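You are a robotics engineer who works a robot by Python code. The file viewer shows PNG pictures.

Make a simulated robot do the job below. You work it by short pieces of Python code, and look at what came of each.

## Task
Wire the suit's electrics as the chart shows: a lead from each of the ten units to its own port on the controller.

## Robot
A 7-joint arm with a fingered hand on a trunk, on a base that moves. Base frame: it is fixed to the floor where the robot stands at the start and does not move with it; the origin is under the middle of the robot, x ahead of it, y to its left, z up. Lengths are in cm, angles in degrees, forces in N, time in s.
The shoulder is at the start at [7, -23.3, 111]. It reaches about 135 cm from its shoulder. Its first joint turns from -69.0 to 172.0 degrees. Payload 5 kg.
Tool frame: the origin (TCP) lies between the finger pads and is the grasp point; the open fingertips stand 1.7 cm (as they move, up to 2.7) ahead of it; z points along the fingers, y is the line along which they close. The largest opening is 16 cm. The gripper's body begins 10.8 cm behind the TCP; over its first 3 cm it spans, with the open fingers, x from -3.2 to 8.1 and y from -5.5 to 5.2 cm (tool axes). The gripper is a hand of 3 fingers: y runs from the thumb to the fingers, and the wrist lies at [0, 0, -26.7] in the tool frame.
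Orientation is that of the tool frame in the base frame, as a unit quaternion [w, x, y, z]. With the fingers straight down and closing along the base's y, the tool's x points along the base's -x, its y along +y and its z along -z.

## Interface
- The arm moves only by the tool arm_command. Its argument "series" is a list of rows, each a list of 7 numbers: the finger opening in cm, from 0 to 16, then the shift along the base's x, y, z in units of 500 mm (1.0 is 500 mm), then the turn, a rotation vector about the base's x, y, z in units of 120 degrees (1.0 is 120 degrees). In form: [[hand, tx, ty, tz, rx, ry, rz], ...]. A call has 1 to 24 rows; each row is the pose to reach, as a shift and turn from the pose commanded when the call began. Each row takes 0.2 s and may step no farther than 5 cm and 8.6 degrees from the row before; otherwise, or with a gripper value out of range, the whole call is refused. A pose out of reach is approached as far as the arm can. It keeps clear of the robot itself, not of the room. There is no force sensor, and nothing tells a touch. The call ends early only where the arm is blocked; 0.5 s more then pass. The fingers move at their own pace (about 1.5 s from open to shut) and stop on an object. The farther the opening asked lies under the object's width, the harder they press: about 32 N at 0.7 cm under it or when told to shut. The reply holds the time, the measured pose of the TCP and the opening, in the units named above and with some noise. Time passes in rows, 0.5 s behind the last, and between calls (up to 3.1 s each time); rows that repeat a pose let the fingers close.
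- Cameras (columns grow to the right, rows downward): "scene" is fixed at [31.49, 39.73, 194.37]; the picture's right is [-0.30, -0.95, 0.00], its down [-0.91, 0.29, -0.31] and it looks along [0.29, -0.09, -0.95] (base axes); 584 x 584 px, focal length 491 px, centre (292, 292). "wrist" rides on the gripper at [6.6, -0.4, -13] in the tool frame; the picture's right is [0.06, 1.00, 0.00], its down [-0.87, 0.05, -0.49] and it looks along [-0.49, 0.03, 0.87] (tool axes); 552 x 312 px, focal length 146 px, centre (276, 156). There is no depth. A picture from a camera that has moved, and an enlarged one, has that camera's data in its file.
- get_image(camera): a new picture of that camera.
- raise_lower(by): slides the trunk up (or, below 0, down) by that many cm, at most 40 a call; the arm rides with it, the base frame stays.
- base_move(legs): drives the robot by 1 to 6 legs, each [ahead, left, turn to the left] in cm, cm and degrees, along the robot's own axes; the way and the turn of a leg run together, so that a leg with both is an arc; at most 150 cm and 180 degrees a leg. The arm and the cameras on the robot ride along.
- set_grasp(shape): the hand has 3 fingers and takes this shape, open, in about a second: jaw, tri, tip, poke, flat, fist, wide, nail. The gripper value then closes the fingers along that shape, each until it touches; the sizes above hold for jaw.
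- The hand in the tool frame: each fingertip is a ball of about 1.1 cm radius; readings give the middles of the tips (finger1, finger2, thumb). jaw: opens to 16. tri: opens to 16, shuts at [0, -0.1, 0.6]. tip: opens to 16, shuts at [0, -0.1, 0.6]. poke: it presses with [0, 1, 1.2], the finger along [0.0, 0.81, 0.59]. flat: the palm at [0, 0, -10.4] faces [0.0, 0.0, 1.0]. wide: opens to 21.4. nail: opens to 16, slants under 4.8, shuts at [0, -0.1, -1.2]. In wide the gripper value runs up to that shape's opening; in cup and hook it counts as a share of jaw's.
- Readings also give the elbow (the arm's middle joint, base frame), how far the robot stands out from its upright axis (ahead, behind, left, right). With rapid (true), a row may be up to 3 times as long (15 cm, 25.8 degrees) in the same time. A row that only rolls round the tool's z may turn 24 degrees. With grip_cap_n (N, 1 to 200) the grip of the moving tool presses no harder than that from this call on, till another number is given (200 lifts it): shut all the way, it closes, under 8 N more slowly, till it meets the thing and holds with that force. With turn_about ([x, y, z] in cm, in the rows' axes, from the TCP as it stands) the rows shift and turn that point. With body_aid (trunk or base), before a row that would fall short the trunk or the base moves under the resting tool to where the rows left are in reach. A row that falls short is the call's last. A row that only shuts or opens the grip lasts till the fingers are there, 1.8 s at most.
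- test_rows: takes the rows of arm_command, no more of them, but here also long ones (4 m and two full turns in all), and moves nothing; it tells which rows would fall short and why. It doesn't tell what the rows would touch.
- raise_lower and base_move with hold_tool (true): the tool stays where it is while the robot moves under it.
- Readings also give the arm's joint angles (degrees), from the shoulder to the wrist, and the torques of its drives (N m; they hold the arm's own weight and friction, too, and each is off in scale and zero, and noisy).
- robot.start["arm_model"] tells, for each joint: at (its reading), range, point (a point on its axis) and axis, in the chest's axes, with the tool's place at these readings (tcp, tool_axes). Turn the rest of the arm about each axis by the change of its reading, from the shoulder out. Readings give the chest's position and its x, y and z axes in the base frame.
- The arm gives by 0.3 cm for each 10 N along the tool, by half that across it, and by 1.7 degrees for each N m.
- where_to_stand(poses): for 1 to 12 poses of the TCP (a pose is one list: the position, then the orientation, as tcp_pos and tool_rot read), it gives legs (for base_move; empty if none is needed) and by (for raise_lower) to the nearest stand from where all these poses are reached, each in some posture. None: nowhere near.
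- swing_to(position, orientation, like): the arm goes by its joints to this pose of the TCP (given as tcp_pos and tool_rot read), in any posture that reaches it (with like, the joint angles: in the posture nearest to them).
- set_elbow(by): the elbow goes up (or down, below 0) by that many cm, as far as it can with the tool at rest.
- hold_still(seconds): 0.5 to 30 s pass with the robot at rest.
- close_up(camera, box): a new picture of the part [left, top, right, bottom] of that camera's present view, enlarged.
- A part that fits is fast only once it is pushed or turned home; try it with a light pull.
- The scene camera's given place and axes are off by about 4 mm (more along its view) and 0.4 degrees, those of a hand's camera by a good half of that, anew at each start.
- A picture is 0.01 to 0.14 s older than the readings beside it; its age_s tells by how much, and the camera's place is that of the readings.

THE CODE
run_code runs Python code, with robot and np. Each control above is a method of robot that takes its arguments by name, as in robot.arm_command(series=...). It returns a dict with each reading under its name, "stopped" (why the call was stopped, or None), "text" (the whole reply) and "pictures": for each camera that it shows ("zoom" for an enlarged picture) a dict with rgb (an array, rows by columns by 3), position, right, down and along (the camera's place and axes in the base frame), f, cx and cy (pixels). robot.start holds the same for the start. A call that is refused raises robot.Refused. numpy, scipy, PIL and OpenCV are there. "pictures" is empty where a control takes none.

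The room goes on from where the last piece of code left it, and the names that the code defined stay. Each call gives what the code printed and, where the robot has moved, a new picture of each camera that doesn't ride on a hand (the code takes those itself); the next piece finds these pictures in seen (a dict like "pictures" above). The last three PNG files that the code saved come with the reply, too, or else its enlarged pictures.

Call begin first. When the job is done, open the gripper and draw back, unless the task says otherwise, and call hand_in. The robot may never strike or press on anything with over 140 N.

Request:
begin()

```text
The code runs in /workdir/runs/start0.
time: 0.0
tcp_pos: [66.35, -20.69, 105.55]
tool_rot: [-0.001, 0.0, 1.0, 0.0]
grip_width: 15.99
shape: jaw
fingertips: [[1.5, 8.95, 0.74], [-1.58, 8.98, 0.71], [-0.09, -9.19, 0.51]]
joint angles: [134.7, 38.8, -112.5, 113.2, -83.7, 33.6, 69.4]
joint torques: [43.61, -9.31, 13.59, -10.83, 0.24, 0.33, -0.04]
elbow: [40.69, -55.59, 142.18]
trunk travel left (down, up): [-50.0, 44.0]
robot x, y, heading: [0.28, -0.24, -0.1]
stands out: [72.5, 28.0, 28.0, 65.5]
chest position: [0.34, -0.41, 110.89]
chest axes: [[1.0, 0.0, -0.0039], [0.0, 1.0, 0.0038], [0.0039, -0.0038, 1.0]]
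at 0 s; pictures: scene
```

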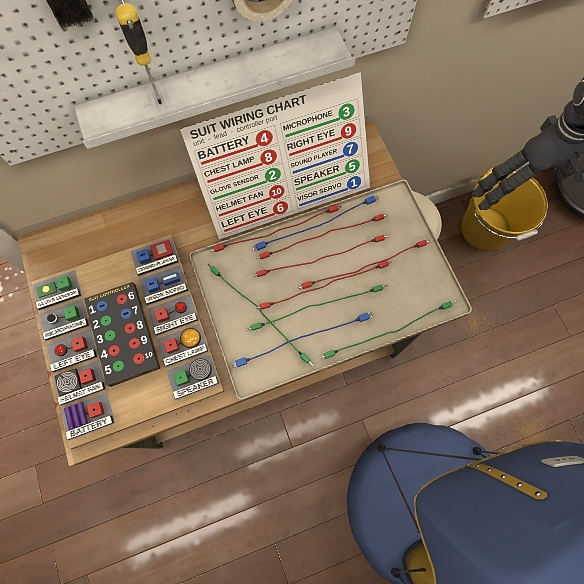

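```python
import json
from PIL import Image
print({k:v for k,v in robot.start.items() if k not in('pictures','text')})
def save(p,name):
    Image.fromarray(p['rgb']).save(name)
for n,b in [('chart',[175,65,375,245]),('board',[20,225,240,445]),('tray',[185,150,475,410])]:
    r=robot.close_up(camera='scene',box=b)
    p=r['pictures']['zoom']
    print({k:v for k,v in p.items() if k!='rgb'},p['rgb'].shape)
    save(p,n+'.png')
```

```text
{'stopped': None, 'time': 0.0, 'tcp_pos': [66.35, -20.69, 105.55], 'tool_rot': [-0.001, 0.0, 1.0, 0.0], 'grip_width': 15.99, 'shape': 'jaw', 'fingertips': [[1.5, 8.95, 0.74], [-1.58, 8.98, 0.71], [-0.09, -9.19, 0.51]], 'joint angles': [134.7, 38.8, -112.5, 113.2, -83.7, 33.6, 69.4], 'joint torques': [43.61, -9.31, 13.59, -10.83, 0.24, 0.33, -0.04], 'elbow': [40.69, -55.59, 142.18], 'trunk travel left (down, up)': [-50.0, 44.0], 'robot x, y, heading': [0.28, -0.24, -0.1], 'stands out': [72.5, 28.0, 28.0, 65.5], 'chest position': [0.34, -0.41, 110.89], 'chest axes': [[1.0, 0.0, -0.0039], [0.0, 1.0, 0.0038], [0.0039, -0.0038, 1.0]], 'arm_model': {'at': [134.71, 38.77, -112.54, 113.24, -83.71, 33.64, 69.4], 'range': [[-66.0, 170.0], [-23.0, 147.0], [-147.0, 147.0], [2.0, 144.0], [-84.0, 84.0], [-115.0, 115.0], [-172.0, 172.0]], 'point': [[6.57, -14.1, 0.13], [6.57, -22.9, 0.17], [15.87, -33.41, 9.49], [40.13, -55.23, 31.73], [60.32, -17.79, 29.83], [65.26, -19.68, 22.04], [65.3, -19.72, 16.54]], 'axis': [[0.0, -1.0, 0.0038], [0.7063, -0.0027, -0.7079], [0.5519, -0.6241, 0.5531], [-0.4824, 0.302, 0.8222], [0.7755, -0.2892, 0.5612], [0.352, 0.936, -0.0041], [0.0068, -0.0069, -1.0]], 'slides': [False, False, False, False, False, False, False], 'tcp': [65.44, -19.86, -4.64], 'tool_axes': [[-1.0, 0.0001, -0.0068], [0.0002, 1.0, -0.0069], [0.0068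, -0.0069, -1.0]]}}
{'position': array([ 31.49,  39.73, 194.37]), 'right': array([-0.3019, -0.9533,  0.    ]), 'down': array([-0.9067,  0.2871, -0.3091]), 'along': array([ 0.2946, -0.0933, -0.951 ]), 'f': 1434.6, 'cx': 341.6, 'cy': 692.0, 'age_s': 0.086} (584, 584, 3)
{'position': array([ 31.49,  39.73, 194.37]), 'right': array([-0.3019, -0.9533,  0.    ]), 'down': array([-0.9067,  0.2871, -0.3091]), 'along': array([ 0.2946, -0.0933, -0.951 ]), 'f': 1304.2, 'cx': 722.0, 'cy': 177.9, 'age_s': 0.086} (584, 584, 3)
{'position': array([ 31.49,  39.73, 194.37]), 'right': array([-0.3019, -0.9533,  0.    ]), 'down': array([-0.9067,  0.2871, -0.3091]), 'along': array([ 0.2946, -0.0933, -0.951 ]), 'f': 989.4, 'cx': 215.5, 'cy': 316.2, 'age_s': 0.086} (584, 584, 3)
at 0 s; pictures: chart.png, board.png, tray.png
```

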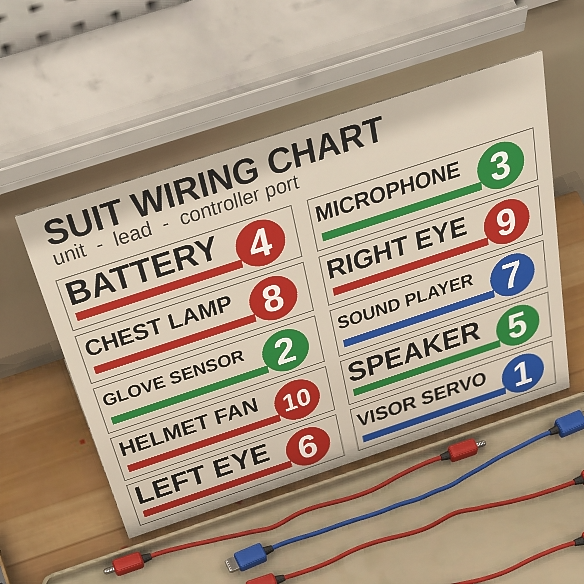

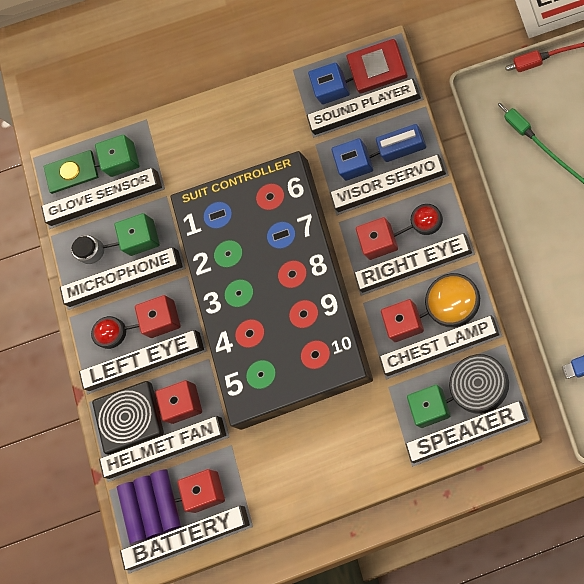

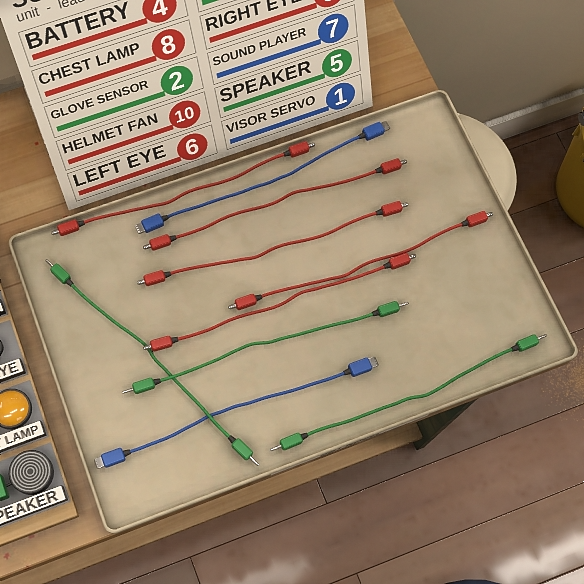

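```python
for n,b in [('a',[225,310,325,410]),('b',[195,205,295,305]),('c',[80,270,180,370])]:
    r=robot.close_up(camera='scene',box=b)
    p=r['pictures']['zoom']
    save(p,n+'.png')
```

```text
at 0 s; pictures: a.png, b.png, c.png
```

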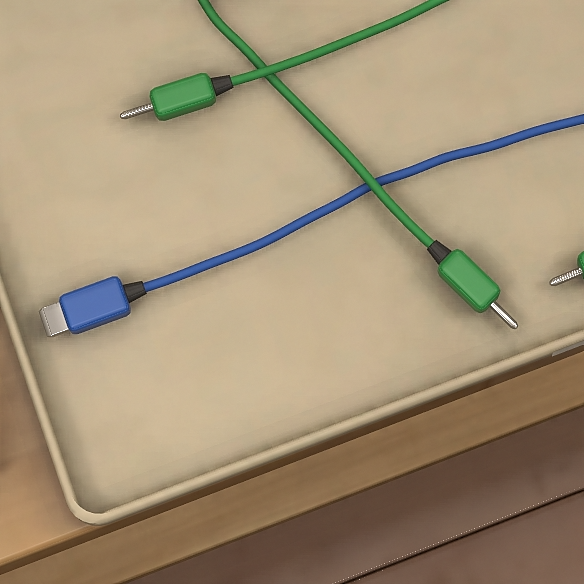

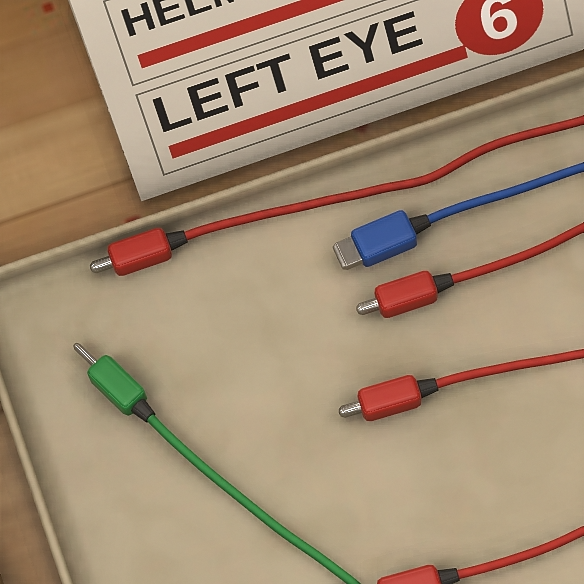

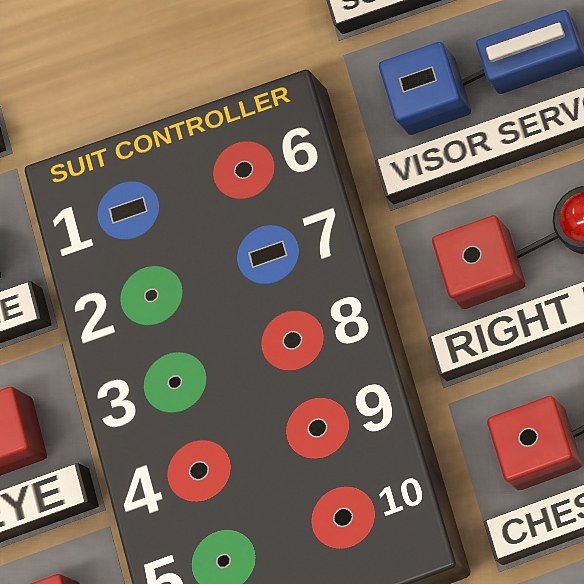

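```python
r=robot.get_image(camera='wrist')
p=r['pictures']['wrist']
print({k:v for k,v in p.items() if k!='rgb'},p['rgb'].shape)
save(p,'w.png')
print(r['text'])
import inspect
print([m for m in dir(robot) if not m.startswith('_')])
```

```text
{'position': array([ 59.69, -21.03, 118.58]), 'right': array([-0.0624,  0.9981,  0.0016]), 'down': array([0.8698, 0.0536, 0.4904]), 'along': array([ 0.4894,  0.032 , -0.8715]), 'f': 145.6, 'cx': 276.0, 'cy': 156.0, 'age_s': 0.024} (312, 552, 3)
taken
['Refused', 'start']
at 0 s; pictures: w.png
```

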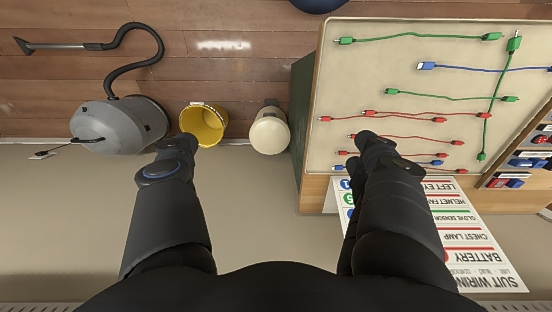

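```python
import cv2
from scipy.spatial.transform import Rotation as Rot
np.set_printoptions(precision=2,suppress=True,linewidth=160)
def ray(p,u,v):
    d=np.array(p['along'])+np.array(p['right'])*(u-p['cx'])/p['f']+np.array(p['down'])*(v-p['cy'])/p['f']
    return np.array(p['position'],float),d/np.linalg.norm(d)
def onz(p,u,v,z):
    o,d=ray(p,u,v); return o+d*(z-o[2])/d[2]
def proj(p,X):
    X=np.array(X,float)-np.array(p['position'])
    z=X@np.array(p['along'])
    return np.stack([p['cx']+p['f']*(X@np.array(p['right']))/z,p['cy']+p['f']*(X@np.array(p['down']))/z],-1)
def tri(rays):
    A=np.zeros((3,3));b=np.zeros(3)
    for o,d in rays:
        M=np.eye(3)-np.outer(d,d);A+=M;b+=M@o
    X=np.linalg.solve(A,b)
    return X,[np.linalg.norm(np.cross(X-o,d)) for o,d in rays]
S0=robot.start['pictures']['scene']; W0=p
for s,w in [((364,317),(425,66)),((329,354),(512,43)),((446,305),(345,41)),((379,289),(393,92)),((256,327),(511,99)),((215,271),(481,157)),((422,243),(325,119)),((305,358),(515,44))]:
    print(tri([ray(S0,*s),ray(W0,*w)]))
```

```text
(array([55.9 , 13.61, 78.76]), [np.float64(0.014253977736294577), np.float64(0.01425397773629327)])
(array([50.36, 25.39, 82.18]), [np.float64(1.050249670139393), np.float64(1.0502496701393964)])
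(array([52.6 , -6.5 , 79.11]), [np.float64(0.041451286394017905), np.float64(0.041451286394020855)])
(array([61.51,  7.89, 79.73]), [np.float64(0.2231436187373532), np.float64(0.22314361873734667)])
(array([61.43, 39.38, 79.05]), [np.float64(0.05637395139208517), np.float64(0.05637395139206432)])
(array([78.44, 45.14, 78.73]), [np.float64(0.006404856892221349), np.float64(0.006404856892189054)])
(array([69.54, -7.05, 79.34]), [np.float64(0.09492425303713391), np.float64(0.09492425303715905)])
(array([50.7 , 30.47, 79.16]), [np.float64(0.0770311353898692), np.float64(0.0770311353898663)])
at 0 s; pictures: none, as the robot has not moved
```

```python
def rect(p,x0,x1,y0,y1,z,s=12,grid=5):
    # up = +x, left = +y
    H=int((x1-x0)*s);W=int((y1-y0)*s)
    vv,uu=np.mgrid[0:H,0:W]
    X=np.stack([x1-(vv+.5)/s,y1-(uu+.5)/s,np.full(vv.shape,z,float)],-1)
    uv=proj(p,X).astype(np.float32)
    im=cv2.remap(p['rgb'],uv[...,0]-.5,uv[...,1]-.5,cv2.INTER_CUBIC)
    if grid:
        for x in np.arange(np.ceil(x0/grid)*grid,x1,grid):
            v=int((x1-x)*s); cv2.line(im,(0,v),(8,v),(255,255,0),1); cv2.putText(im,'%g'%x,(10,v+4),0,.4,(255,255,255),1)
            for y in np.arange(np.ceil(y0/grid)*grid,y1,grid):
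                cv2.circle(im,(int((y1-y)*s),v),1,(0,255,255),-1)
        for y in np.arange(np.ceil(y0/grid)*grid,y1,grid):
            u=int((y1-y)*s); cv2.line(im,(u,0),(u,8),(255,255,0),1); cv2.putText(im,'%g'%y,(u-8,20),0,.4,(255,255,255),1)
    return im
def zoom(b,cam='scene'):
    return robot.close_up(camera=cam,box=[float(x) for x in b])['pictures']['zoom']
Zt=zoom([185,150,475,410]);Zb=zoom([20,225,240,445])
Image.fromarray(rect(Zt,40,95,-18,55,79,13)).save('t.png')
Image.fromarray(rect(Zb,42,90,45,95,81,18)).save('b.png')
```

```text
at 0 s; pictures: t.png, b.png
```

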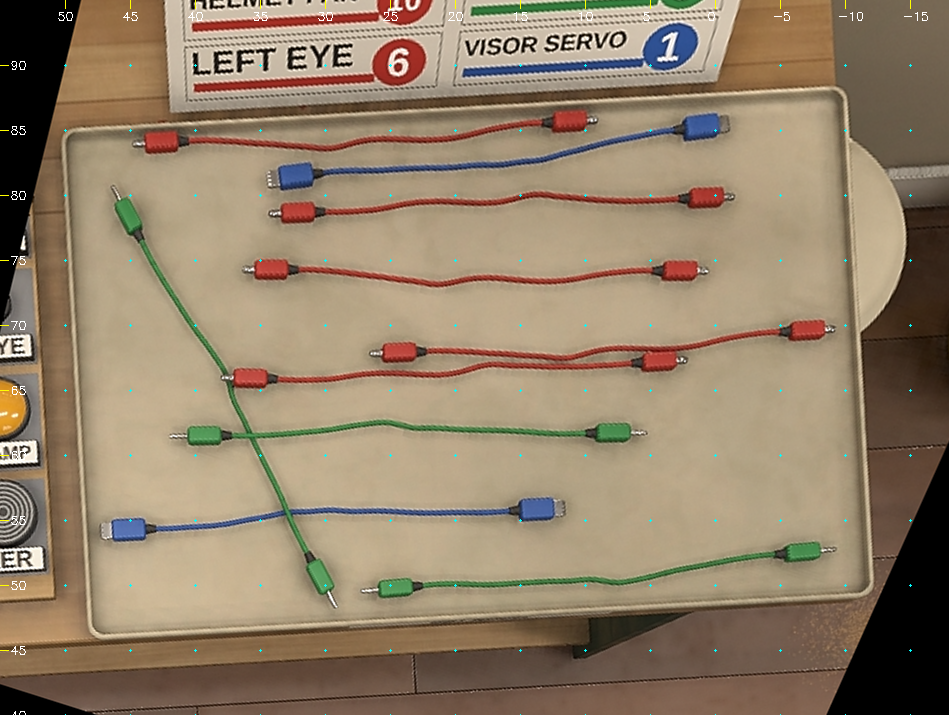

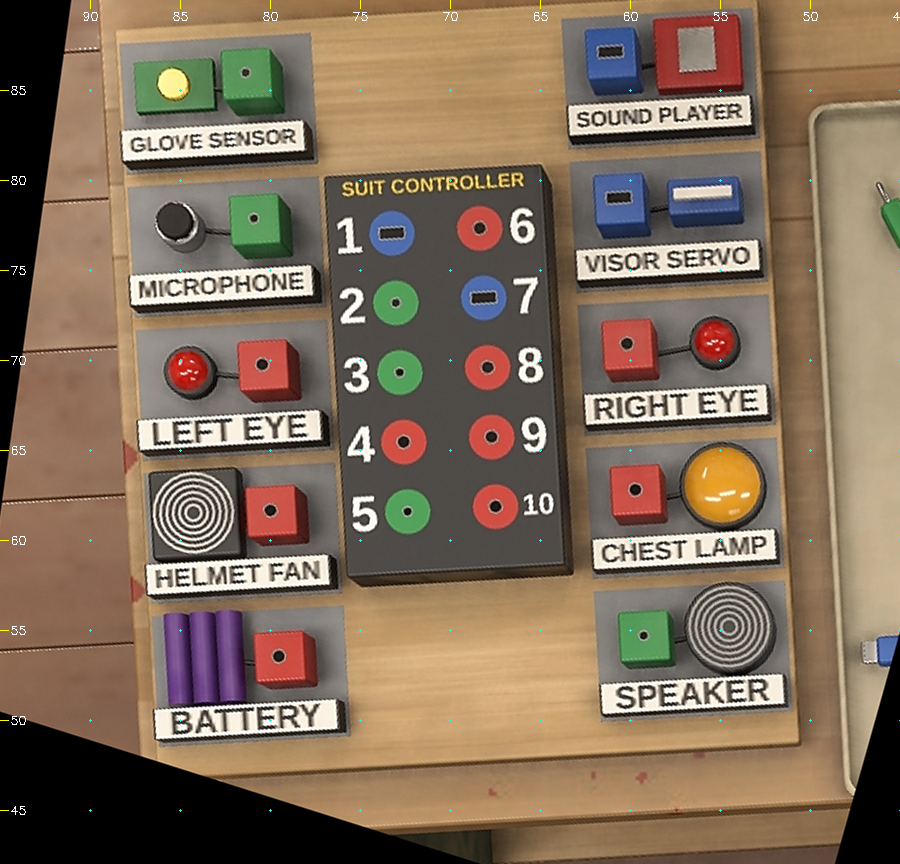

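```python
import time
ims=[]
for sh in ['tip','tri','nail']:
    r=robot.set_grasp(shape=sh); print(sh,r['grip_width'],r['fingertips'])
    for g in [4,1.5]:
        r=robot.arm_command(series=[[g,0,0,0,0,0,0]]*2); print(g,r['grip_width'],r['fingertips'],list(r['pictures'].keys()),r['time'])
    p=zoom([176,56,376,256],'wrist'); ims.append(p['rgb'])
    print(p['rgb'].shape,p['f'])
Image.fromarray(np.hstack(ims)).save('h.png')
print(r['text'])
```

```text
tip 15.99 [[1.5, 8.95, 0.74], [-1.58, 8.98, 0.71], [-0.09, -9.19, 0.51]]
4 3.91 [[1.52, 3.1, 0.66], [-1.46, 3.1, 0.67], [0.04, -3.26, 0.56]] [] 4.2
1.5 1.4 [[1.52, 1.76, 0.61], [-1.48, 1.69, 0.64], [-0.03, -1.92, 0.49]] [] 5.7
(312, 552, 3) 227.1
tri 15.87 [[1.52, 8.63, 0.63], [-1.52, 8.75, 0.64], [-0.03, -9.06, 0.58]]
4 3.89 [[1.58, 3.02, 0.69], [-1.47, 2.99, 0.74], [0.04, -3.14, 0.55]] [] 9.7
1.5 1.58 [[1.51, 1.81, 0.64], [-1.48, 1.7, 0.62], [0.06, -1.91, 0.45]] [] 11.1
(312, 552, 3) 227.1
nail 15.96 [[1.49, 8.88, 0.64], [-1.54, 8.96, 0.68], [0.01, -8.89, 0.63]]
4 3.88 [[1.5, 3.02, -1.25], [-1.51, 3.02, -1.19], [0.01, -3.26, -1.24]] [] 15.1
1.5 1.47 [[1.53, 1.67, -1.2], [-1.46, 1.68, -1.22], [-0.05, -1.92, -1.44]] [] 16.6
(312, 552, 3) 227.1
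time: 16.6
tcp_pos: [66.06, -20.51, 105.7]
tool_rot: [-0.001, 0.0, 1.0, 0.0]
grip_width: 1.47
shape: nail
fingertips: [[1.53, 1.67, -1.2], [-1.46, 1.68, -1.22], [-0.05, -1.92, -1.44]]
joint angles: [134.8, 38.7, -112.4, 113.3, -83.8, 33.8, 69.5]
joint torques: [43.74, -9.4, 13.22, -12.95, 0.3, 0.06, 0.01]
elbow: [40.82, -55.71, 142.4]
joints allow a turn about the tool's z of: [100.0, -240.0]
trunk travel left (down, up): [-50.0, 44.0]
robot x, y, heading: [0.28, -0.24, -0.1]
stands out: [72.4, 28.0, 28.0, 65.5]
chest position: [0.34, -0.41, 110.89]
chest axes: [[1.0, 0.0, -0.0039], [0.0, 1.0, 0.0038], [0.0039, -0.0038, 1.0]]
at 17 s; pictures: scene, h.png
```

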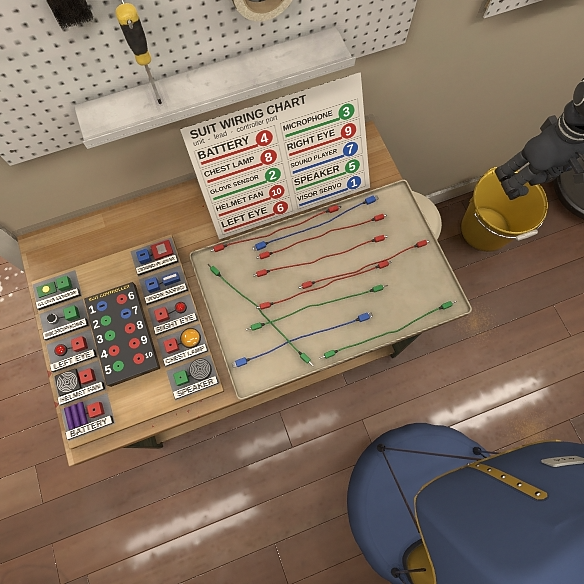

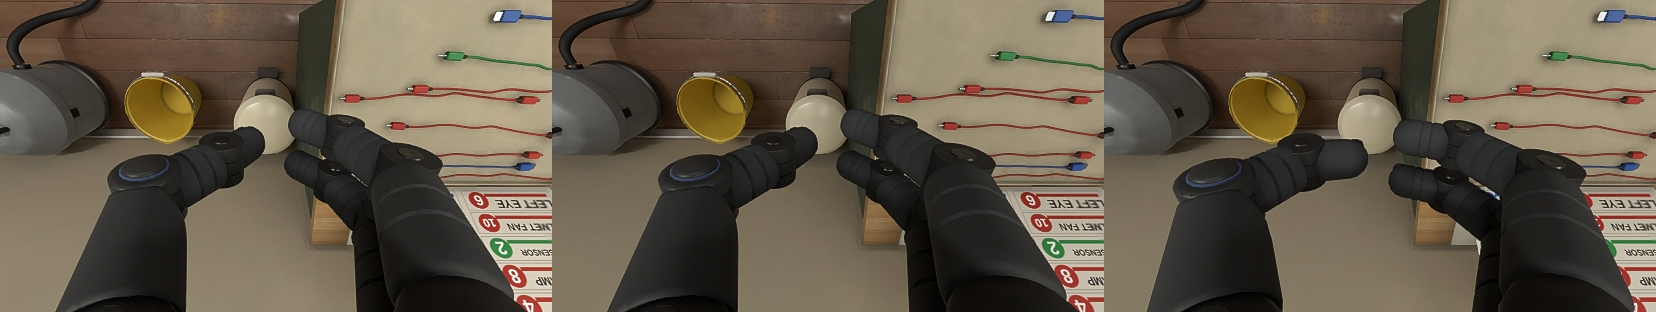

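```python
L=[]
for i in range(8):
    r=robot.hold_still(seconds=0.5); L.append(r['tcp_pos']+r['tool_rot']+r['joint angles']+r['robot x, y, heading'])
    q=robot.get_image(camera='wrist'); 
    print(r['tcp_pos'],r['tool_rot'],r['joint angles'],r['robot x, y, heading'],q['pictures']['wrist']['position'],list(q.keys()) if i==0 else '')
p=zoom([226,116,346,184],'wrist'); a=p['rgb']; print(p['f'])
r=robot.set_grasp(shape='tip')
r=robot.arm_command(series=[[0,0,0,0,0,0,0]]*2); print(r['grip_width'],r['fingertips'])
p=zoom([226,116,346,184],'wrist'); b=p['rgb']
def gam(a,g=0.55): return (255*(a/255.)**g).astype(np.uint8)
Image.fromarray(gam(np.vstack([a,b]))).save('h.png')
```

```text
[66.06, -20.51, 105.71] [-0.001, 0.0, 1.0, 0.0] [134.8, 38.7, -112.4, 113.3, -83.8, 33.8, 69.5] [0.28, -0.24, -0.1] [ 59.57 -20.86 118.81] ['stopped', 'text', 'taken', 'pictures']
[66.06, -20.51, 105.7] [-0.001, 0.0, 1.0, 0.0] [134.8, 38.7, -112.4, 113.3, -83.8, 33.8, 69.5] [0.28, -0.24, -0.1] [ 59.57 -20.86 118.81] 
[66.06, -20.51, 105.71] [-0.001, 0.0, 1.0, 0.0] [134.8, 38.7, -112.4, 113.3, -83.8, 33.8, 69.5] [0.28, -0.24, -0.1] [ 59.57 -20.86 118.81] 
[66.06, -20.51, 105.7] [-0.001, 0.0, 1.0, 0.0] [134.8, 38.7, -112.4, 113.3, -83.8, 33.8, 69.5] [0.28, -0.24, -0.1] [ 59.57 -20.86 118.81] 
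[66.06, -20.51, 105.71] [-0.001, 0.0, 1.0, 0.0] [134.8, 38.7, -112.4, 113.3, -83.8, 33.8, 69.5] [0.28, -0.24, -0.1] [ 59.57 -20.86 118.81] 
[66.06, -20.51, 105.7] [-0.001, 0.0, 1.0, 0.0] [134.8, 38.7, -112.4, 113.3, -83.8, 33.8, 69.5] [0.28, -0.24, -0.1] [ 59.57 -20.86 118.81] 
[66.06, -20.51, 105.71] [-0.001, 0.0, 1.0, 0.0] [134.8, 38.7, -112.4, 113.3, -83.8, 33.8, 69.5] [0.28, -0.24, -0.1] [ 59.57 -20.86 118.81] 
[66.06, -20.51, 105.71] [-0.001, 0.0, 1.0, 0.0] [134.8, 38.7, -112.4, 113.3, -83.8, 33.8, 69.5] [0.28, -0.24, -0.1] [ 59.57 -20.86 118.81] 
667.8
0.79 [[1.41, 1.22, 0.56], [-1.53, 1.15, 0.66], [-0.01, -1.96, 0.48]]
at 27 s; pictures: scene, h.png
```

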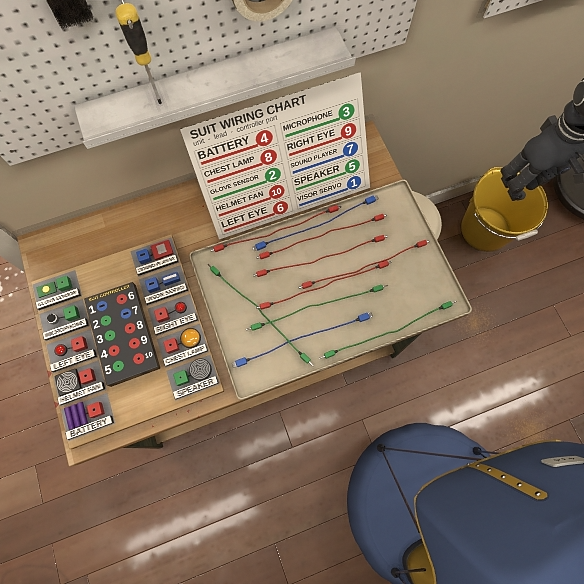

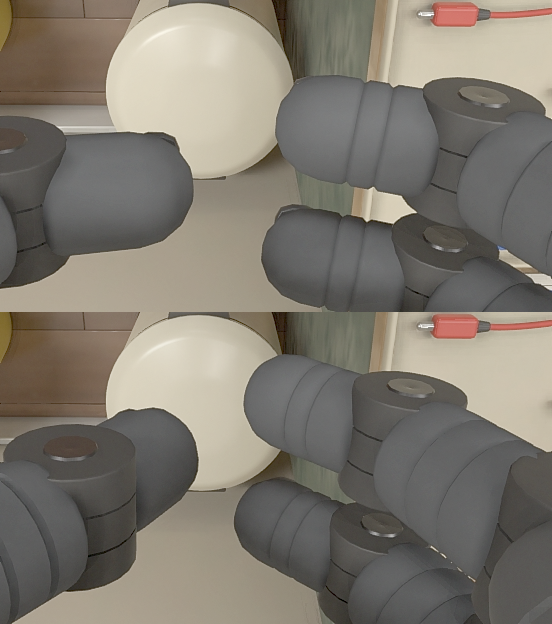

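```python
ST={'r':r,'g':0.0}
def upd(r):
    if 'tcp_pos' in r: ST['r']=r
    if r.get('stopped'): print('STOPPED:',r['stopped'])
    return r
def P(): return np.array(ST['r']['tcp_pos'],float)
def q2R(q): return Rot.from_quat([q[1],q[2],q[3],q[0]]).as_matrix()
def R2q(R):
    q=Rot.from_matrix(R).as_quat(); return [float(q[3]),float(q[0]),float(q[1]),float(q[2])]
def Rn(): return q2R(ST['r']['tool_rot'])
def rv(v): return Rot.from_rotvec(np.radians(np.array(v,float))).as_matrix()
def unit(v): v=np.array(v,float); return v/np.linalg.norm(v)
def rows_for(dp,dR,g,step=4.0,astep=7.5):
    w=np.degrees(Rot.from_matrix(dR).as_rotvec())
    n=int(max(1,np.ceil(np.linalg.norm(dp)/step),np.ceil(np.linalg.norm(w)/astep)))
    return n,w
def rel(dp,w=(0,0,0),g=None,step=4.0,astep=7.5,extra=0,**kw):
    if g is None: g=ST['g']
    ST['g']=g
    dp=np.array(dp,float);w=np.array(w,float)
    n=int(max(1,np.ceil(np.linalg.norm(dp)/step-1e-9),np.ceil(np.linalg.norm(w)/astep-1e-9)))
    done=0
    while done<n:
        m=min(24-extra,n-done)
        rows=[[float(g)]+list(map(float,dp*(i+1)/n/50))+list(map(float,w*(i+1)/n/120)) for i in range(m)]
        done+=m
        if done==n: rows+= [rows[-1]]*extra
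        r=upd(robot.arm_command(series=rows,**kw))
        if r.get('stopped'): break
    return r
def goto(p,R=None,g=None,**kw):
    if R is None: R=Rn()
    w=np.degrees(Rot.from_matrix(R@Rn().T).as_rotvec())
    return rel(np.array(p,float)-P(),w,g,**kw)
def grip(g,n=2,**kw):
    ST['g']=g
    return upd(robot.arm_command(series=[[float(g),0,0,0,0,0,0]]*n,**kw))
def show():
    r=ST['r']; print('t',r['time'],'tcp',r['tcp_pos'],'q',r['tool_rot'],'g',r['grip_width'],r['fingertips'],'\n  j',r['joint angles'],'elb',r['elbow'],'base',r['robot x, y, heading'],'trunk',r['trunk travel left (down, up)'])
r=grip(0,5); show()
r=upd(robot.base_move(legs=[[0,50,0]])); show(); print(r['text'])
```

```text
t 28.7 tcp [66.06, -20.51, 105.71] q [-0.001, 0.0, 1.0, 0.0] g 0.0 [[1.47, 0.25, 0.56], [-1.53, 0.2, 0.59], [0.05, -0.41, 0.34]] 
  j [134.8, 38.7, -112.4, 113.3, -83.8, 33.8, 69.5] elb [40.82, -55.71, 142.4] base [0.28, -0.24, -0.1] trunk [-50.0, 44.0]
t 32.0 tcp [66.17, 29.03, 105.78] q [-0.001, 0.003, 1.0, 0.001] g 0.0 [[1.47, 0.25, 0.56], [-1.53, 0.2, 0.59], [0.05, -0.41, 0.34]] 
  j [134.8, 38.7, -112.4, 113.3, -83.8, 33.8, 69.5] elb [40.26, -6.04, 142.41] base [-0.09, 49.68, -0.3] trunk [-50.0, 44.0]
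time: 32.0
tcp_pos: [66.17, 29.03, 105.78]
tool_rot: [-0.001, 0.003, 1.0, 0.001]
grip_width: 0.0
shape: tip
fingertips: [[1.47, 0.25, 0.56], [-1.53, 0.2, 0.59], [0.05, -0.41, 0.34]]
joint angles: [134.8, 38.7, -112.4, 113.3, -83.8, 33.8, 69.5]
joint torques: [43.16, -8.73, 13.04, -12.04, 0.16, 0.25, 0.04]
elbow: [40.26, -6.04, 142.41]
trunk travel left (down, up): [-50.0, 44.0]
robot x, y, heading: [-0.09, 49.68, -0.3]
stands out: [72.4, 28.0, 28.0, 65.4]
chest position: [0.45, 49.39, 110.99]
chest axes: [[1.0, -0.0051, -0.0039], [0.0052, 1.0, 0.0036], [0.0039, -0.0036, 1.0]]
at 32 s; pictures: scene
```

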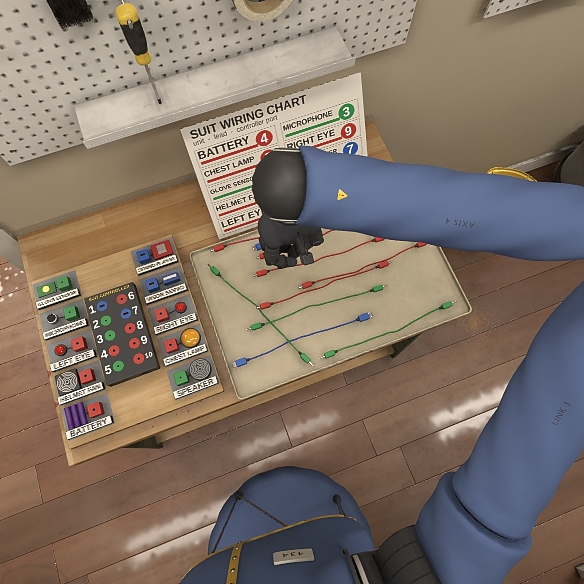

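```python
AM=robot.start['arm_model']
AT=np.array(AM['at']);PT=np.array(AM['point']);AX=np.array([unit(a) for a in AM['axis']]);RG=np.array(AM['range'])
T0=np.array(AM['tcp']);R0=np.array(AM['tool_axes']).T
def rodr(a,t):
    K=np.array([[0,-a[2],a[1]],[a[2],0,-a[0]],[-a[1],a[0],0]]); return np.eye(3)+np.sin(t)*K+(1-np.cos(t))*K@K
def fk(q,full=False):
    R=np.eye(3);t=np.zeros(3);pts=[];axs=[]
    for i in range(7):
        pts.append(R@PT[i]+t);axs.append(R@AX[i])
        Ri=rodr(AX[i],np.radians(q[i]-AT[i])); t=t+R@(PT[i]-Ri@PT[i]);R=R@Ri
    if full: return R@T0+t,R@R0,np.array(pts),np.array(axs)
    return R@T0+t,R@R0
def chest():
    r=ST['r']; return np.array(r['chest position']),np.array(r['chest axes']).T
def ik(p,R,q0,ch=None,it=60,marg=4):
    c,C=ch if ch is not None else chest()
    pc=C.T@(np.array(p)-c);Rc=C.T@R;q=np.array(q0,float)
    mid=RG.mean(1);hw=(RG[:,1]-RG[:,0])/2
    for k in range(it):
        t,Rt,pts,axs=fk(q,True)
        e=np.r_[(pc-t)/30,Rot.from_matrix(Rc@Rt.T).as_rotvec()]
        if np.linalg.norm(e)<1e-4: break
        J=np.vstack([np.cross(axs,t-pts).T/30,axs.T])
        free=np.ones(7)
        for _ in range(2):
            Jf=J*free
            dq=np.degrees(Jf.T@np.linalg.solve(Jf@Jf.T+1e-3*np.eye(6),e))
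            free=free*~(((q>=RG[:,1]-marg-1e-6)&(dq>0))|((q<=RG[:,0]+marg+1e-6)&(dq<0)))
        m=np.abs(dq).max()
        if m>20: dq*=20/m
        q=np.clip(q+dq,RG[:,0]+marg,RG[:,1]-marg)
    return q,np.linalg.norm(e)
c,C=chest();t,R=fk(ST['r']['joint angles']);print(C@t+c,P(),C@R)
def toolR(z,x):
    z=unit(z);x=np.array(x,float);x=unit(x-z*(x@z));return np.stack([x,np.cross(z,x),z],1)
def test(p,R):
    w=np.degrees(Rot.from_matrix(R@Rn().T).as_rotvec())
    return robot.test_rows(series=[[ST['g']]+list(map(float,(np.array(p)-P())/50))+list(map(float,w/120))])['text']
for xx in [(0,0,1),(0,0,-1),(-1,0,0),(1,0,0)]:
    R=toolR((0,1,0),xx); print(xx,ik([60,55,115],R,ST['r']['joint angles']),test([60,55,115],R))
```

```text
[ 65.65  29.33 106.18] [ 66.17  29.03 105.78] [[-1.  0.  0.]
 [ 0.  1. -0.]
 [-0. -0. -1.]]
(0, 0, 1) (array([ 43.26,  13.63,  -1.46, 125.89, -80.  ,  11.54, 168.  ]), np.float64(0.04846490992908028)) every row is in reach
fingertips at the last pose, as now bent (base frame): [[60.2, 55.4, 116.4], [60.2, 55.4, 113.4], [59.5, 55.2, 114.9]]
(0, 0, -1) (array([101.15,  57.8 , -98.96, 129.19,   5.07,  19.16,   5.19]), np.float64(6.480516176849188e-06)) every row is in reach
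fingertips at the last pose, as now bent (base frame): [[59.8, 55.4, 113.4], [59.8, 55.4, 116.4], [60.5, 55.2, 114.9]]
(-1, 0, 0) (array([ 93.44,  58.09, -88.96, 129.2 ,  -0.55,  19.19,  94.15]), np.float64(2.7660497949167684e-05)) every row is in reach
fingertips at the last pose, as now bent (base frame): [[58.5, 55.4, 115.1], [61.5, 55.4, 115.1], [60.0, 55.2, 114.4]]
(1, 0, 0) (array([ 11.41, -19.  ,  11.86, 120.23, -80.  ,  -3.72, 168.  ]), np.float64(1.226535919833004)) would fall short: row 1 (row 1: joint 5, 7 at its end (1 is at the shoulder); short by 10.5 cm and 67.0 degrees; another posture of the arm reaches the last pose; with body_aid the robot looks for a place from which the rows are in reach)
fingertips at the last pose, as now bent (base frame): [[61.5, 55.4, 114.7], [58.5, 55.4, 114.7], [60.0, 55.2, 115.4]]
at 34 s; pictures: scene
```

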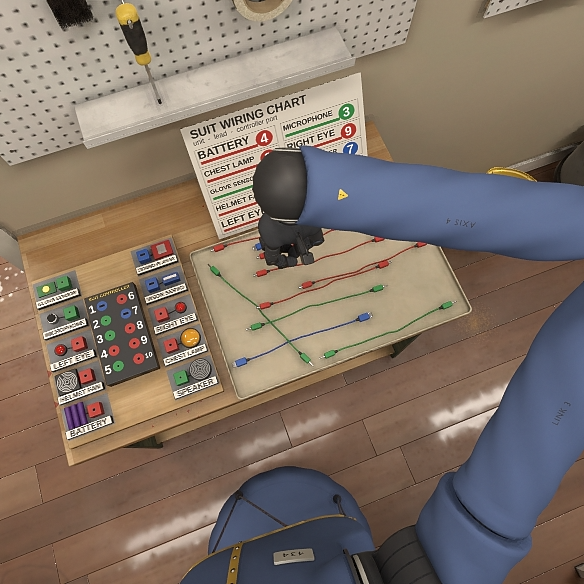

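```python
def szoom(X,half_cm):
    S=robot.start['pictures']['scene']
    uv=proj(S,X); d=(np.array(X)-S['position'])@S['along']; h=half_cm*S['f']/d
    return zoom([uv[0]-h,uv[1]-h,uv[0]+h,uv[1]+h])
rel([0,0,8],g=1.2)
goto([58,55,120],toolR((0,1,0),(-1,0,0)));show()
a=szoom(P()-Rn()[:,2]*7,12)
goto([58,55,120],toolR((0,1,0),(0.35,0,-1)));show()
b=szoom(P()-Rn()[:,2]*7,12)
upd(robot.set_grasp(shape='nail'));grip(1.2,4);show()
c=szoom(P()-Rn()[:,2]*7,12)
Image.fromarray(gam(np.hstack([a['rgb'],b['rgb'],c['rgb']]),.7)).save('h.png');print(a['f'])
```

```text
t 41.1 tcp [58.34, 54.79, 120.11] q [0.002, -0.001, 0.709, 0.705] g 1.21 [[1.48, 1.7, 0.75], [-1.48, 1.67, 0.72], [0.03, -1.81, 0.54]] 
  j [104.1, 58.3, -94.6, 131.0, 2.1, 17.7, 100.4] elb [38.61, -19.54, 119.13] base [-0.09, 49.65, -0.3] trunk [-50.0, 44.0]
t 44.5 tcp [57.93, 54.92, 119.86] q [-0.574, 0.579, -0.408, -0.41] g 1.21 [[1.48, 1.7, 0.75], [-1.48, 1.67, 0.72], [0.03, -1.81, 0.54]] 
  j [107.7, 58.0, -99.6, 131.3, 4.9, 17.6, -8.5] elb [38.17, -19.59, 120.8] base [-0.09, 49.65, -0.3] trunk [-50.0, 44.0]
t 49.2 tcp [57.91, 54.93, 119.87] q [-0.574, 0.578, -0.41, -0.41] g 1.1 [[1.58, 1.65, -1.15], [-1.55, 1.61, -1.19], [-0.03, -1.86, -1.26]] 
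  j [107.8, 58.0, -99.6, 131.3, 4.9, 17.6, -8.3] elb [38.17, -19.59, 120.8] base [-0.09, 49.65, -0.3] trunk [-50.0, 44.0]
1891.4
at 49 s; pictures: scene, h.png
```

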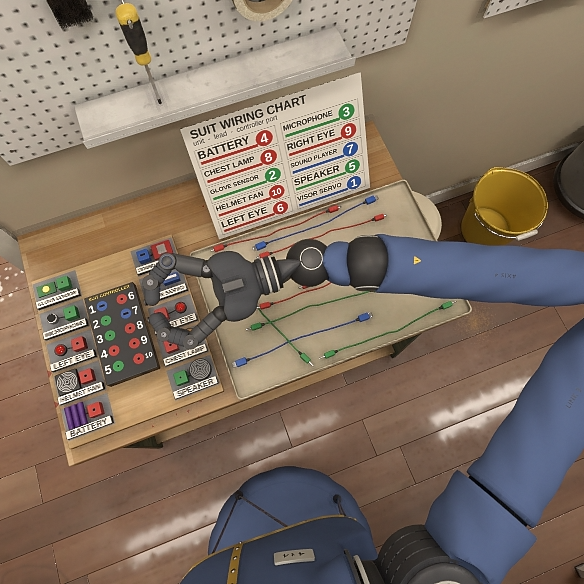

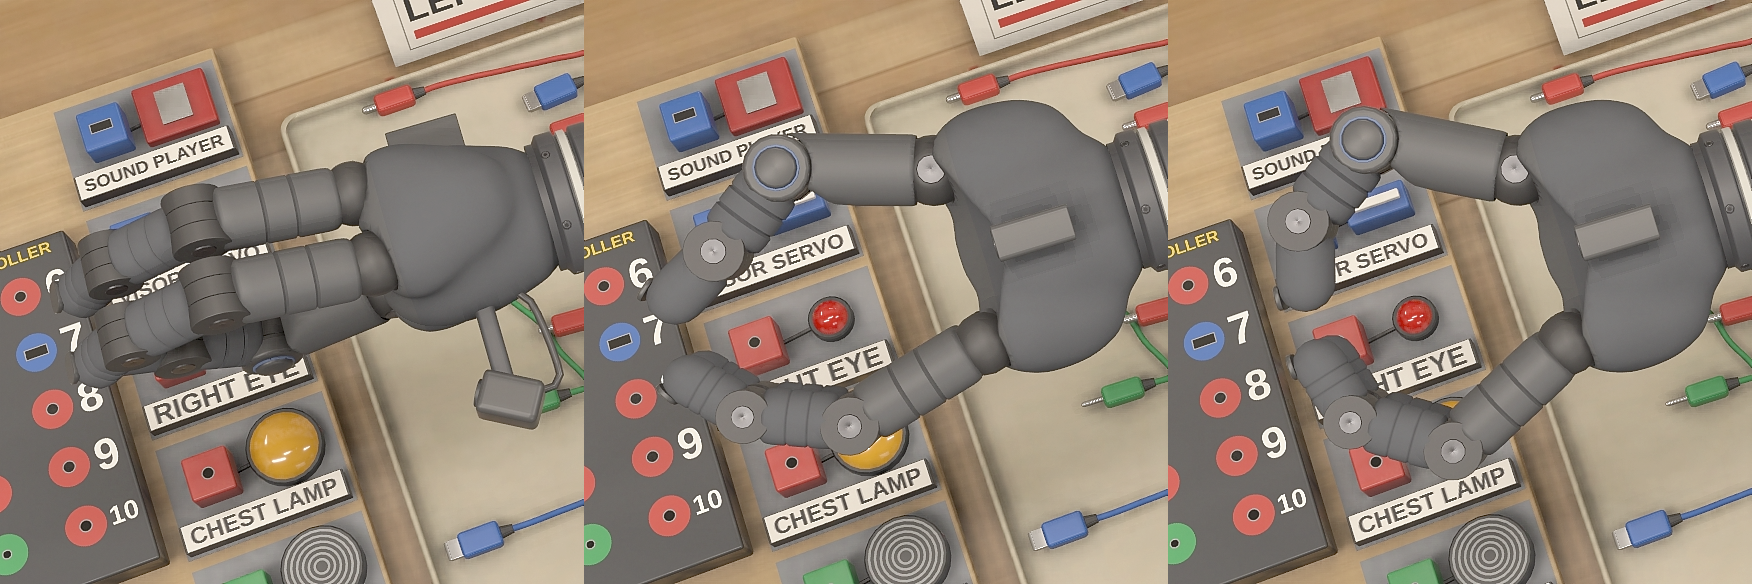

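```python
upd(robot.set_grasp(shape='tip')); ST['g']=16
def bp(u,v): return np.array([90-v/18,95-u/18,81.0])
SOCK={'1':bp(391,233),'2':bp(396,302),'3':bp(400,372),'4':bp(403,442),'5':bp(407,511),'6':bp(479,228),'7':bp(483,297),'8':bp(487,367),'9':bp(491,437),'10':bp(495,507),
'glove':bp(245,72),'mic':bp(254,218),'leye':bp(262,365),'fan':bp(270,510),'bat':bp(278,656),'sound':bp(610,52),'visor':bp(619,198),'reye':bp(627,343),'chest':bp(635,490),'spk':bp(643,635)}
def leanR(yaw,lean):
    # yaw: azimuth of camera side (tool x); lean: wrist leans toward camera side by lean deg
    n=np.array([np.cos(np.radians(yaw)),np.sin(np.radians(yaw)),0]);l=np.radians(lean)
    z=-np.cos(l)*np.array([0,0,1.])-np.sin(l)*n
    return toolR(z,n)
R=leanR(180,0);print(test([68,70,100],R))
goto([62,62,112],R);goto([68,70,98],R);show()
W=robot.get_image(camera='wrist')['pictures']['wrist'];save(W,'w.png')
z=zoom([184,60,368,164],'wrist');save(z,'z.png')
```

```text
every row is in reach
fingertips at the last pose, as now bent (base frame): [[66.6, 78.8, 99.4], [69.6, 78.8, 99.4], [68.1, 61.1, 99.5]]
t 56.5 tcp [67.98, 69.65, 97.89] q [-0.001, 0.001, 1.0, 0.001] g 15.9 [[1.48, 8.99, 0.62], [-1.51, 8.97, 0.65], [-0.03, -9.2, 0.39]] 
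  j [128.8, -0.2, -112.2, 95.0, -64.0, 36.6, 95.9] elb [52.02, 30.0, 145.07] base [-0.09, 49.65, -0.3] trunk [-50.0, 44.0]
at 57 s; pictures: scene, w.png, z.png
```

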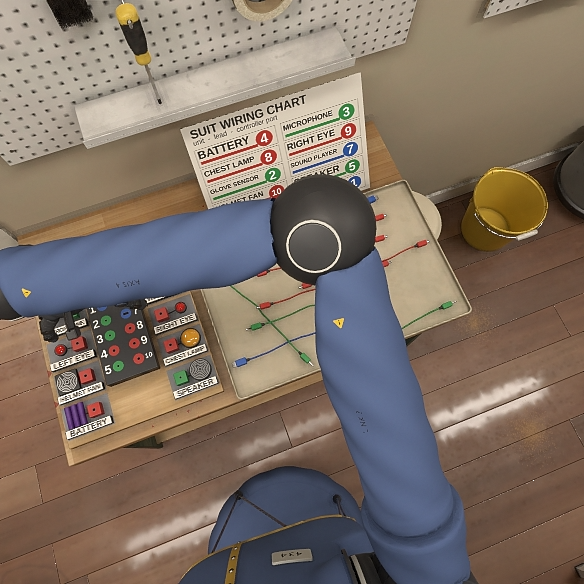

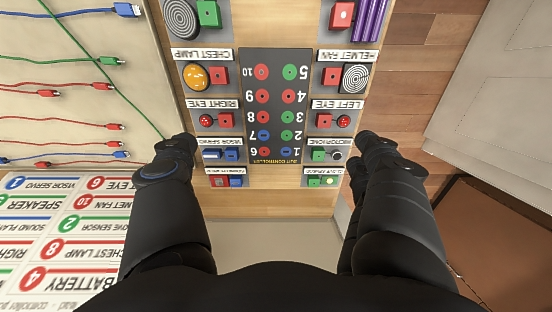

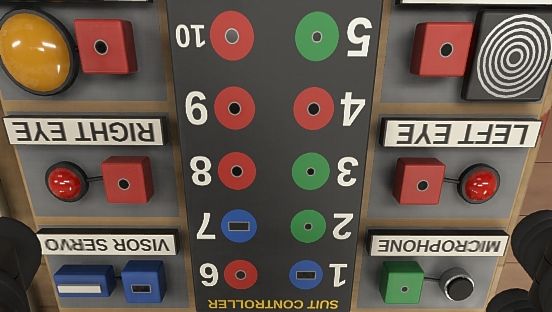

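```python
from scipy import ndimage as ndi
def patch(p,C,h=1.3,s=50,ex=(1,0,0),ey=(0,1,0)):
    n=int(2*h*s);vv,uu=np.mgrid[0:n,0:n]
    X=np.array(C)+np.array(ex)*(h-(vv[...,None]+.5)/s)+np.array(ey)*(h-(uu[...,None]+.5)/s)
    uv=proj(p,X).astype(np.float32)
    return cv2.remap(p['rgb'],uv[...,0]-.5,uv[...,1]-.5,cv2.INTER_CUBIC),X
COL={k:'r' for k in SOCK}
for k in ['1','7','sound','visor']:COL[k]='b'
for k in ['2','3','5','glove','mic','spk']:COL[k]='g'
def chroma(im,c):
    im=im.astype(float);r,g,b=im[...,0],im[...,1],im[...,2]
    return {'r':r-(g+b)/2,'g':g-(r+b)/2,'b':b-(r+g)/2}[c]
def findhole(p,k,C=None,h=1.4):
    C=SOCK[k] if C is None else C
    im,X=patch(p,C,h)
    ch=cv2.GaussianBlur(chroma(im,COL[k]),(0,0),1.5)
    top=np.percentile(ch,70)
    if top<20: return None
    lab,n=ndi.label(ch<top*.5)
    exp={'r':.42,'g':.2,'b':1.0}[COL[k]]
    best=None
    for i in range(1,n+1):
        m=lab==i
        if m[0].any() or m[-1].any() or m[:,0].any() or m[:,-1].any(): continue
        A=m.sum()/2500
        if .45*exp<A<1.8*exp: best=(X[m].mean(0),A)
    return best
def wzoom(X,fac=6.0,W=None):
    if W is None: W=robot.get_image(camera='wrist')['pictures']['wrist']
    uv=proj(W,X);hw=276/fac;hh=156/fac
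    u=np.clip(uv[0],hw,552-hw);v=np.clip(uv[1],hh,312-hh)
    return zoom([u-hw,v-hh,u+hw,v+hh],'wrist')
OBS=[]
def survey():
    upd(robot.hold_still(seconds=0.5))
    W=robot.get_image(camera='wrist')['pictures']['wrist'];tiles=[];got=[]
    for k in SOCK:
        uv=proj(W,SOCK[k])
        if not(60<uv[0]<492 and 15<uv[1]<250): continue
        p=None
        for t in tiles:
            w=proj(t,SOCK[k])
            if 45<w[0]<507 and 45<w[1]<267: p=t
        if p is None: p=wzoom(SOCK[k],4.0,W);tiles.append(p)
        f=findhole(p,k)
        if f is not None:
            o={x:p[x] for x in p if x!='rgb'}
            OBS.append(dict(k=k,cam=o,uv=proj(p,f[0]),P=P(),R=Rn(),A=f[1]));got.append(k)
    print(len(tiles),got)
t0=time.time();survey();print(time.time()-t0)
print([(o['k'],round(o['A'],2)) for o in OBS])
```

```text
9 ['2', '3', '4', '5', '6', '8', '9', '10', 'glove', 'mic', 'leye', 'fan', 'bat', 'reye', 'chest', 'spk']
8.299174308776855
[('2', np.float64(0.3)), ('3', np.float64(0.3)), ('4', np.float64(0.53)), ('5', np.float64(0.31)), ('6', np.float64(0.51)), ('8', np.float64(0.53)), ('9', np.float64(0.53)), ('10', np.float64(0.53)), ('glove', np.float64(0.29)), ('mic', np.float64(0.29)), ('leye', np.float64(0.51)), ('fan', np.float64(0.51)), ('bat', np.float64(0.53)), ('reye', np.float64(0.52)), ('chest', np.float64(0.51)), ('spk', np.float64(0.29))]
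at 57 s; pictures: scene, 077_zoom.png, 078_zoom.png, 079_zoom.png
```

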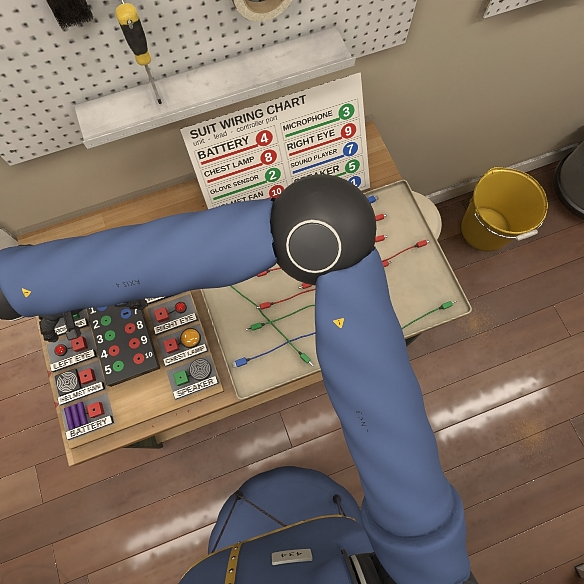

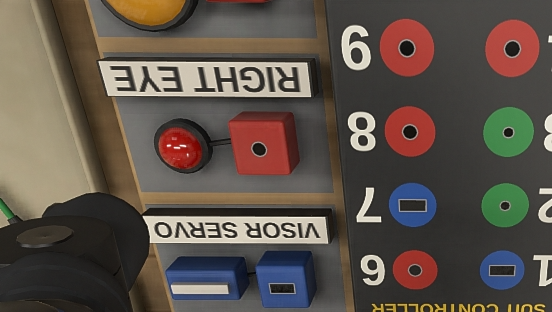

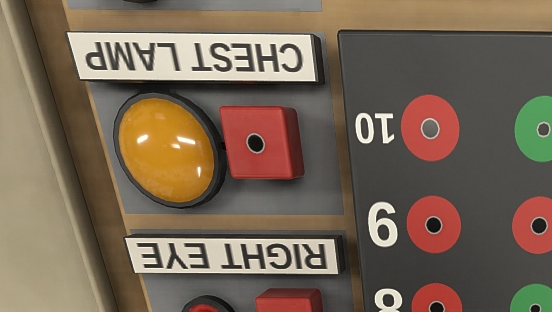

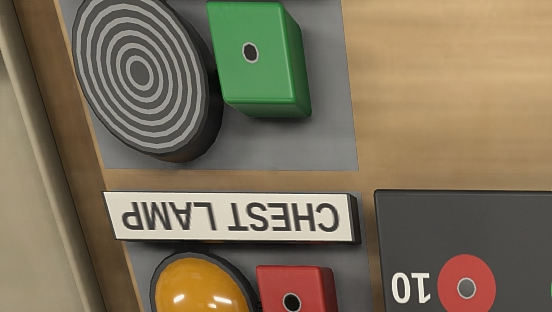

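```python
def dummy(): Image.new('RGB',(8,8)).save('none.png')
d=np.mean([onz(o['cam'],*o['uv'],81)-SOCK[o['k']] for o in OBS],0);print(d)
for k in SOCK: SOCK[k]=SOCK[k]+d
_fh=findhole
def findhole(p,k,C=None,h=1.7):
    C=SOCK[k] if C is None else C
    im,X=patch(p,C,h)
    ch=cv2.GaussianBlur(chroma(im,COL[k]),(0,0),1.5)
    top=np.percentile(ch,80)
    if top<15: return None
    lab,n=ndi.label(ch<top*.5)
    exp={'r':.52,'g':.3,'b':1.2}[COL[k]]
    best=None
    for i in range(1,n+1):
        m=lab==i
        if m[0].any() or m[-1].any() or m[:,0].any() or m[:,-1].any(): continue
        A=m.sum()/2500
        if .7*exp<A<1.4*exp: best=(X[m].mean(0),A)
    return best
for p_,yaw,lean in [([78,70,97],180,-15),([66,70,95],180,20),([70,70,96],235,5),([72,68,96],280,0),([70,70,96],135,-10)]:
    R=leanR(yaw,lean);t=test(p_,R)
    if 'every row' not in t: print(t);continue
    goto(p_,R);show();survey()
dummy()
```

```text
[-0.36 -0.63  0.  ]
t 58.1 tcp [78.18, 70.22, 97.09] q [-0.133, 0.0, 0.991, 0.0] g 15.9 [[1.48, 8.99, 0.62], [-1.51, 8.97, 0.65], [0.01, -9.16, 0.37]] 
  j [124.6, -10.9, -127.0, 66.7, -68.9, 62.4, 72.3] elb [53.35, 39.64, 139.98] base [-0.1, 49.64, -0.3] trunk [-50.0, 44.0]
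8 ['1', '2', '3', '4', '5', '6', '7', '8', '9', '10', 'glove', 'mic', 'leye', 'fan', 'sound', 'visor', 'reye', 'chest']
t 60.0 tcp [65.78, 69.83, 95.01] q [0.173, 0.0, 0.985, 0.001] g 15.9 [[1.48, 8.99, 0.62], [-1.51, 8.97, 0.65], [0.04, -9.21, 0.4]] 
  j [131.3, -1.2, -110.9, 109.8, -62.8, 12.8, 109.9] elb [49.59, 31.01, 146.86] base [-0.09, 49.65, -0.3] trunk [-50.0, 44.0]
5 ['1', '2', '3', '4', '5', '6', '7', '8', '9', '10', 'glove', 'mic', 'leye', 'fan', 'visor', 'reye', 'chest']
t 62.5 tcp [70.05, 70.19, 95.86] q [0.04, -0.464, 0.885, 0.022] g 15.9 [[1.48, 8.99, 0.62], [-1.51, 8.97, 0.65], [-0.01, -9.22, 0.46]] 
  j [130.8, 0.3, -117.9, 97.5, -52.6, 33.1, 44.9] elb [50.56, 29.23, 146.4] base [-0.09, 49.65, -0.3] trunk [-50.0, 44.0]
8 ['1', '2', '3', '4', '5', '6', '7', '8', '9', '10', 'glove', 'mic', 'leye', 'fan', 'bat', 'sound', 'visor', 'reye']
t 64.9 tcp [72.0, 68.03, 96.08] q [-0.002, 0.766, -0.643, 0.002] g 15.9 [[1.48, 8.99, 0.62], [-1.51, 8.97, 0.65], [-0.01, -9.22, 0.46]] 
  j [135.9, -4.4, -127.6, 94.2, -45.1, 42.3, 0.2] elb [47.61, 33.57, 149.53] base [-0.09, 49.65, -0.3] trunk [-50.0, 44.0]
7 ['1', '2', '3', '4', '5', '6', '7', '8', '9', '10', 'glove', 'mic', 'leye', 'fan', 'bat', 'sound', 'visor', 'reye', 'chest', 'spk']
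t 70.4 tcp [69.79, 70.08, 96.18] q [-0.082, 0.381, 0.92, 0.034] g 15.9 [[1.48, 8.99, 0.62], [-1.51, 8.97, 0.65], [-0.03, -9.14, 0.4]] 
  j [118.6, 4.7, -104.4, 90.6, -69.8, 35.7, 134.2] elb [56.64, 24.97, 137.18] base [-0.09, 49.65, -0.3] trunk [-50.0, 44.0]
6 ['1', '2', '3', '4', '5', '6', '7', '8', '9', '10', 'mic', 'leye', 'fan', 'sound', 'visor', 'reye', 'chest', 'spk']
at 71 s; pictures: scene, none.png
```

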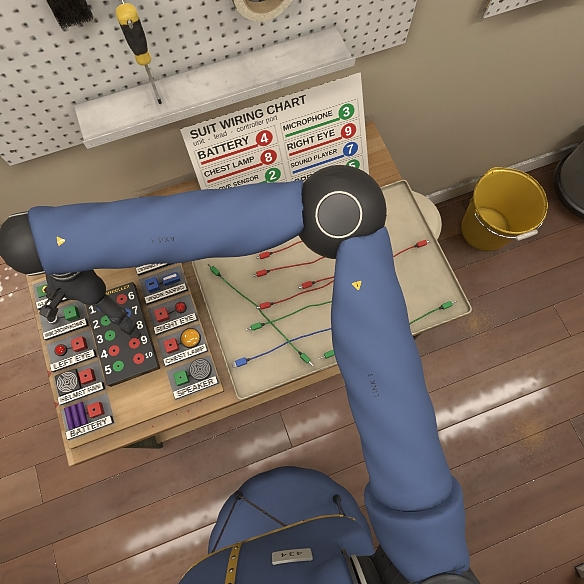

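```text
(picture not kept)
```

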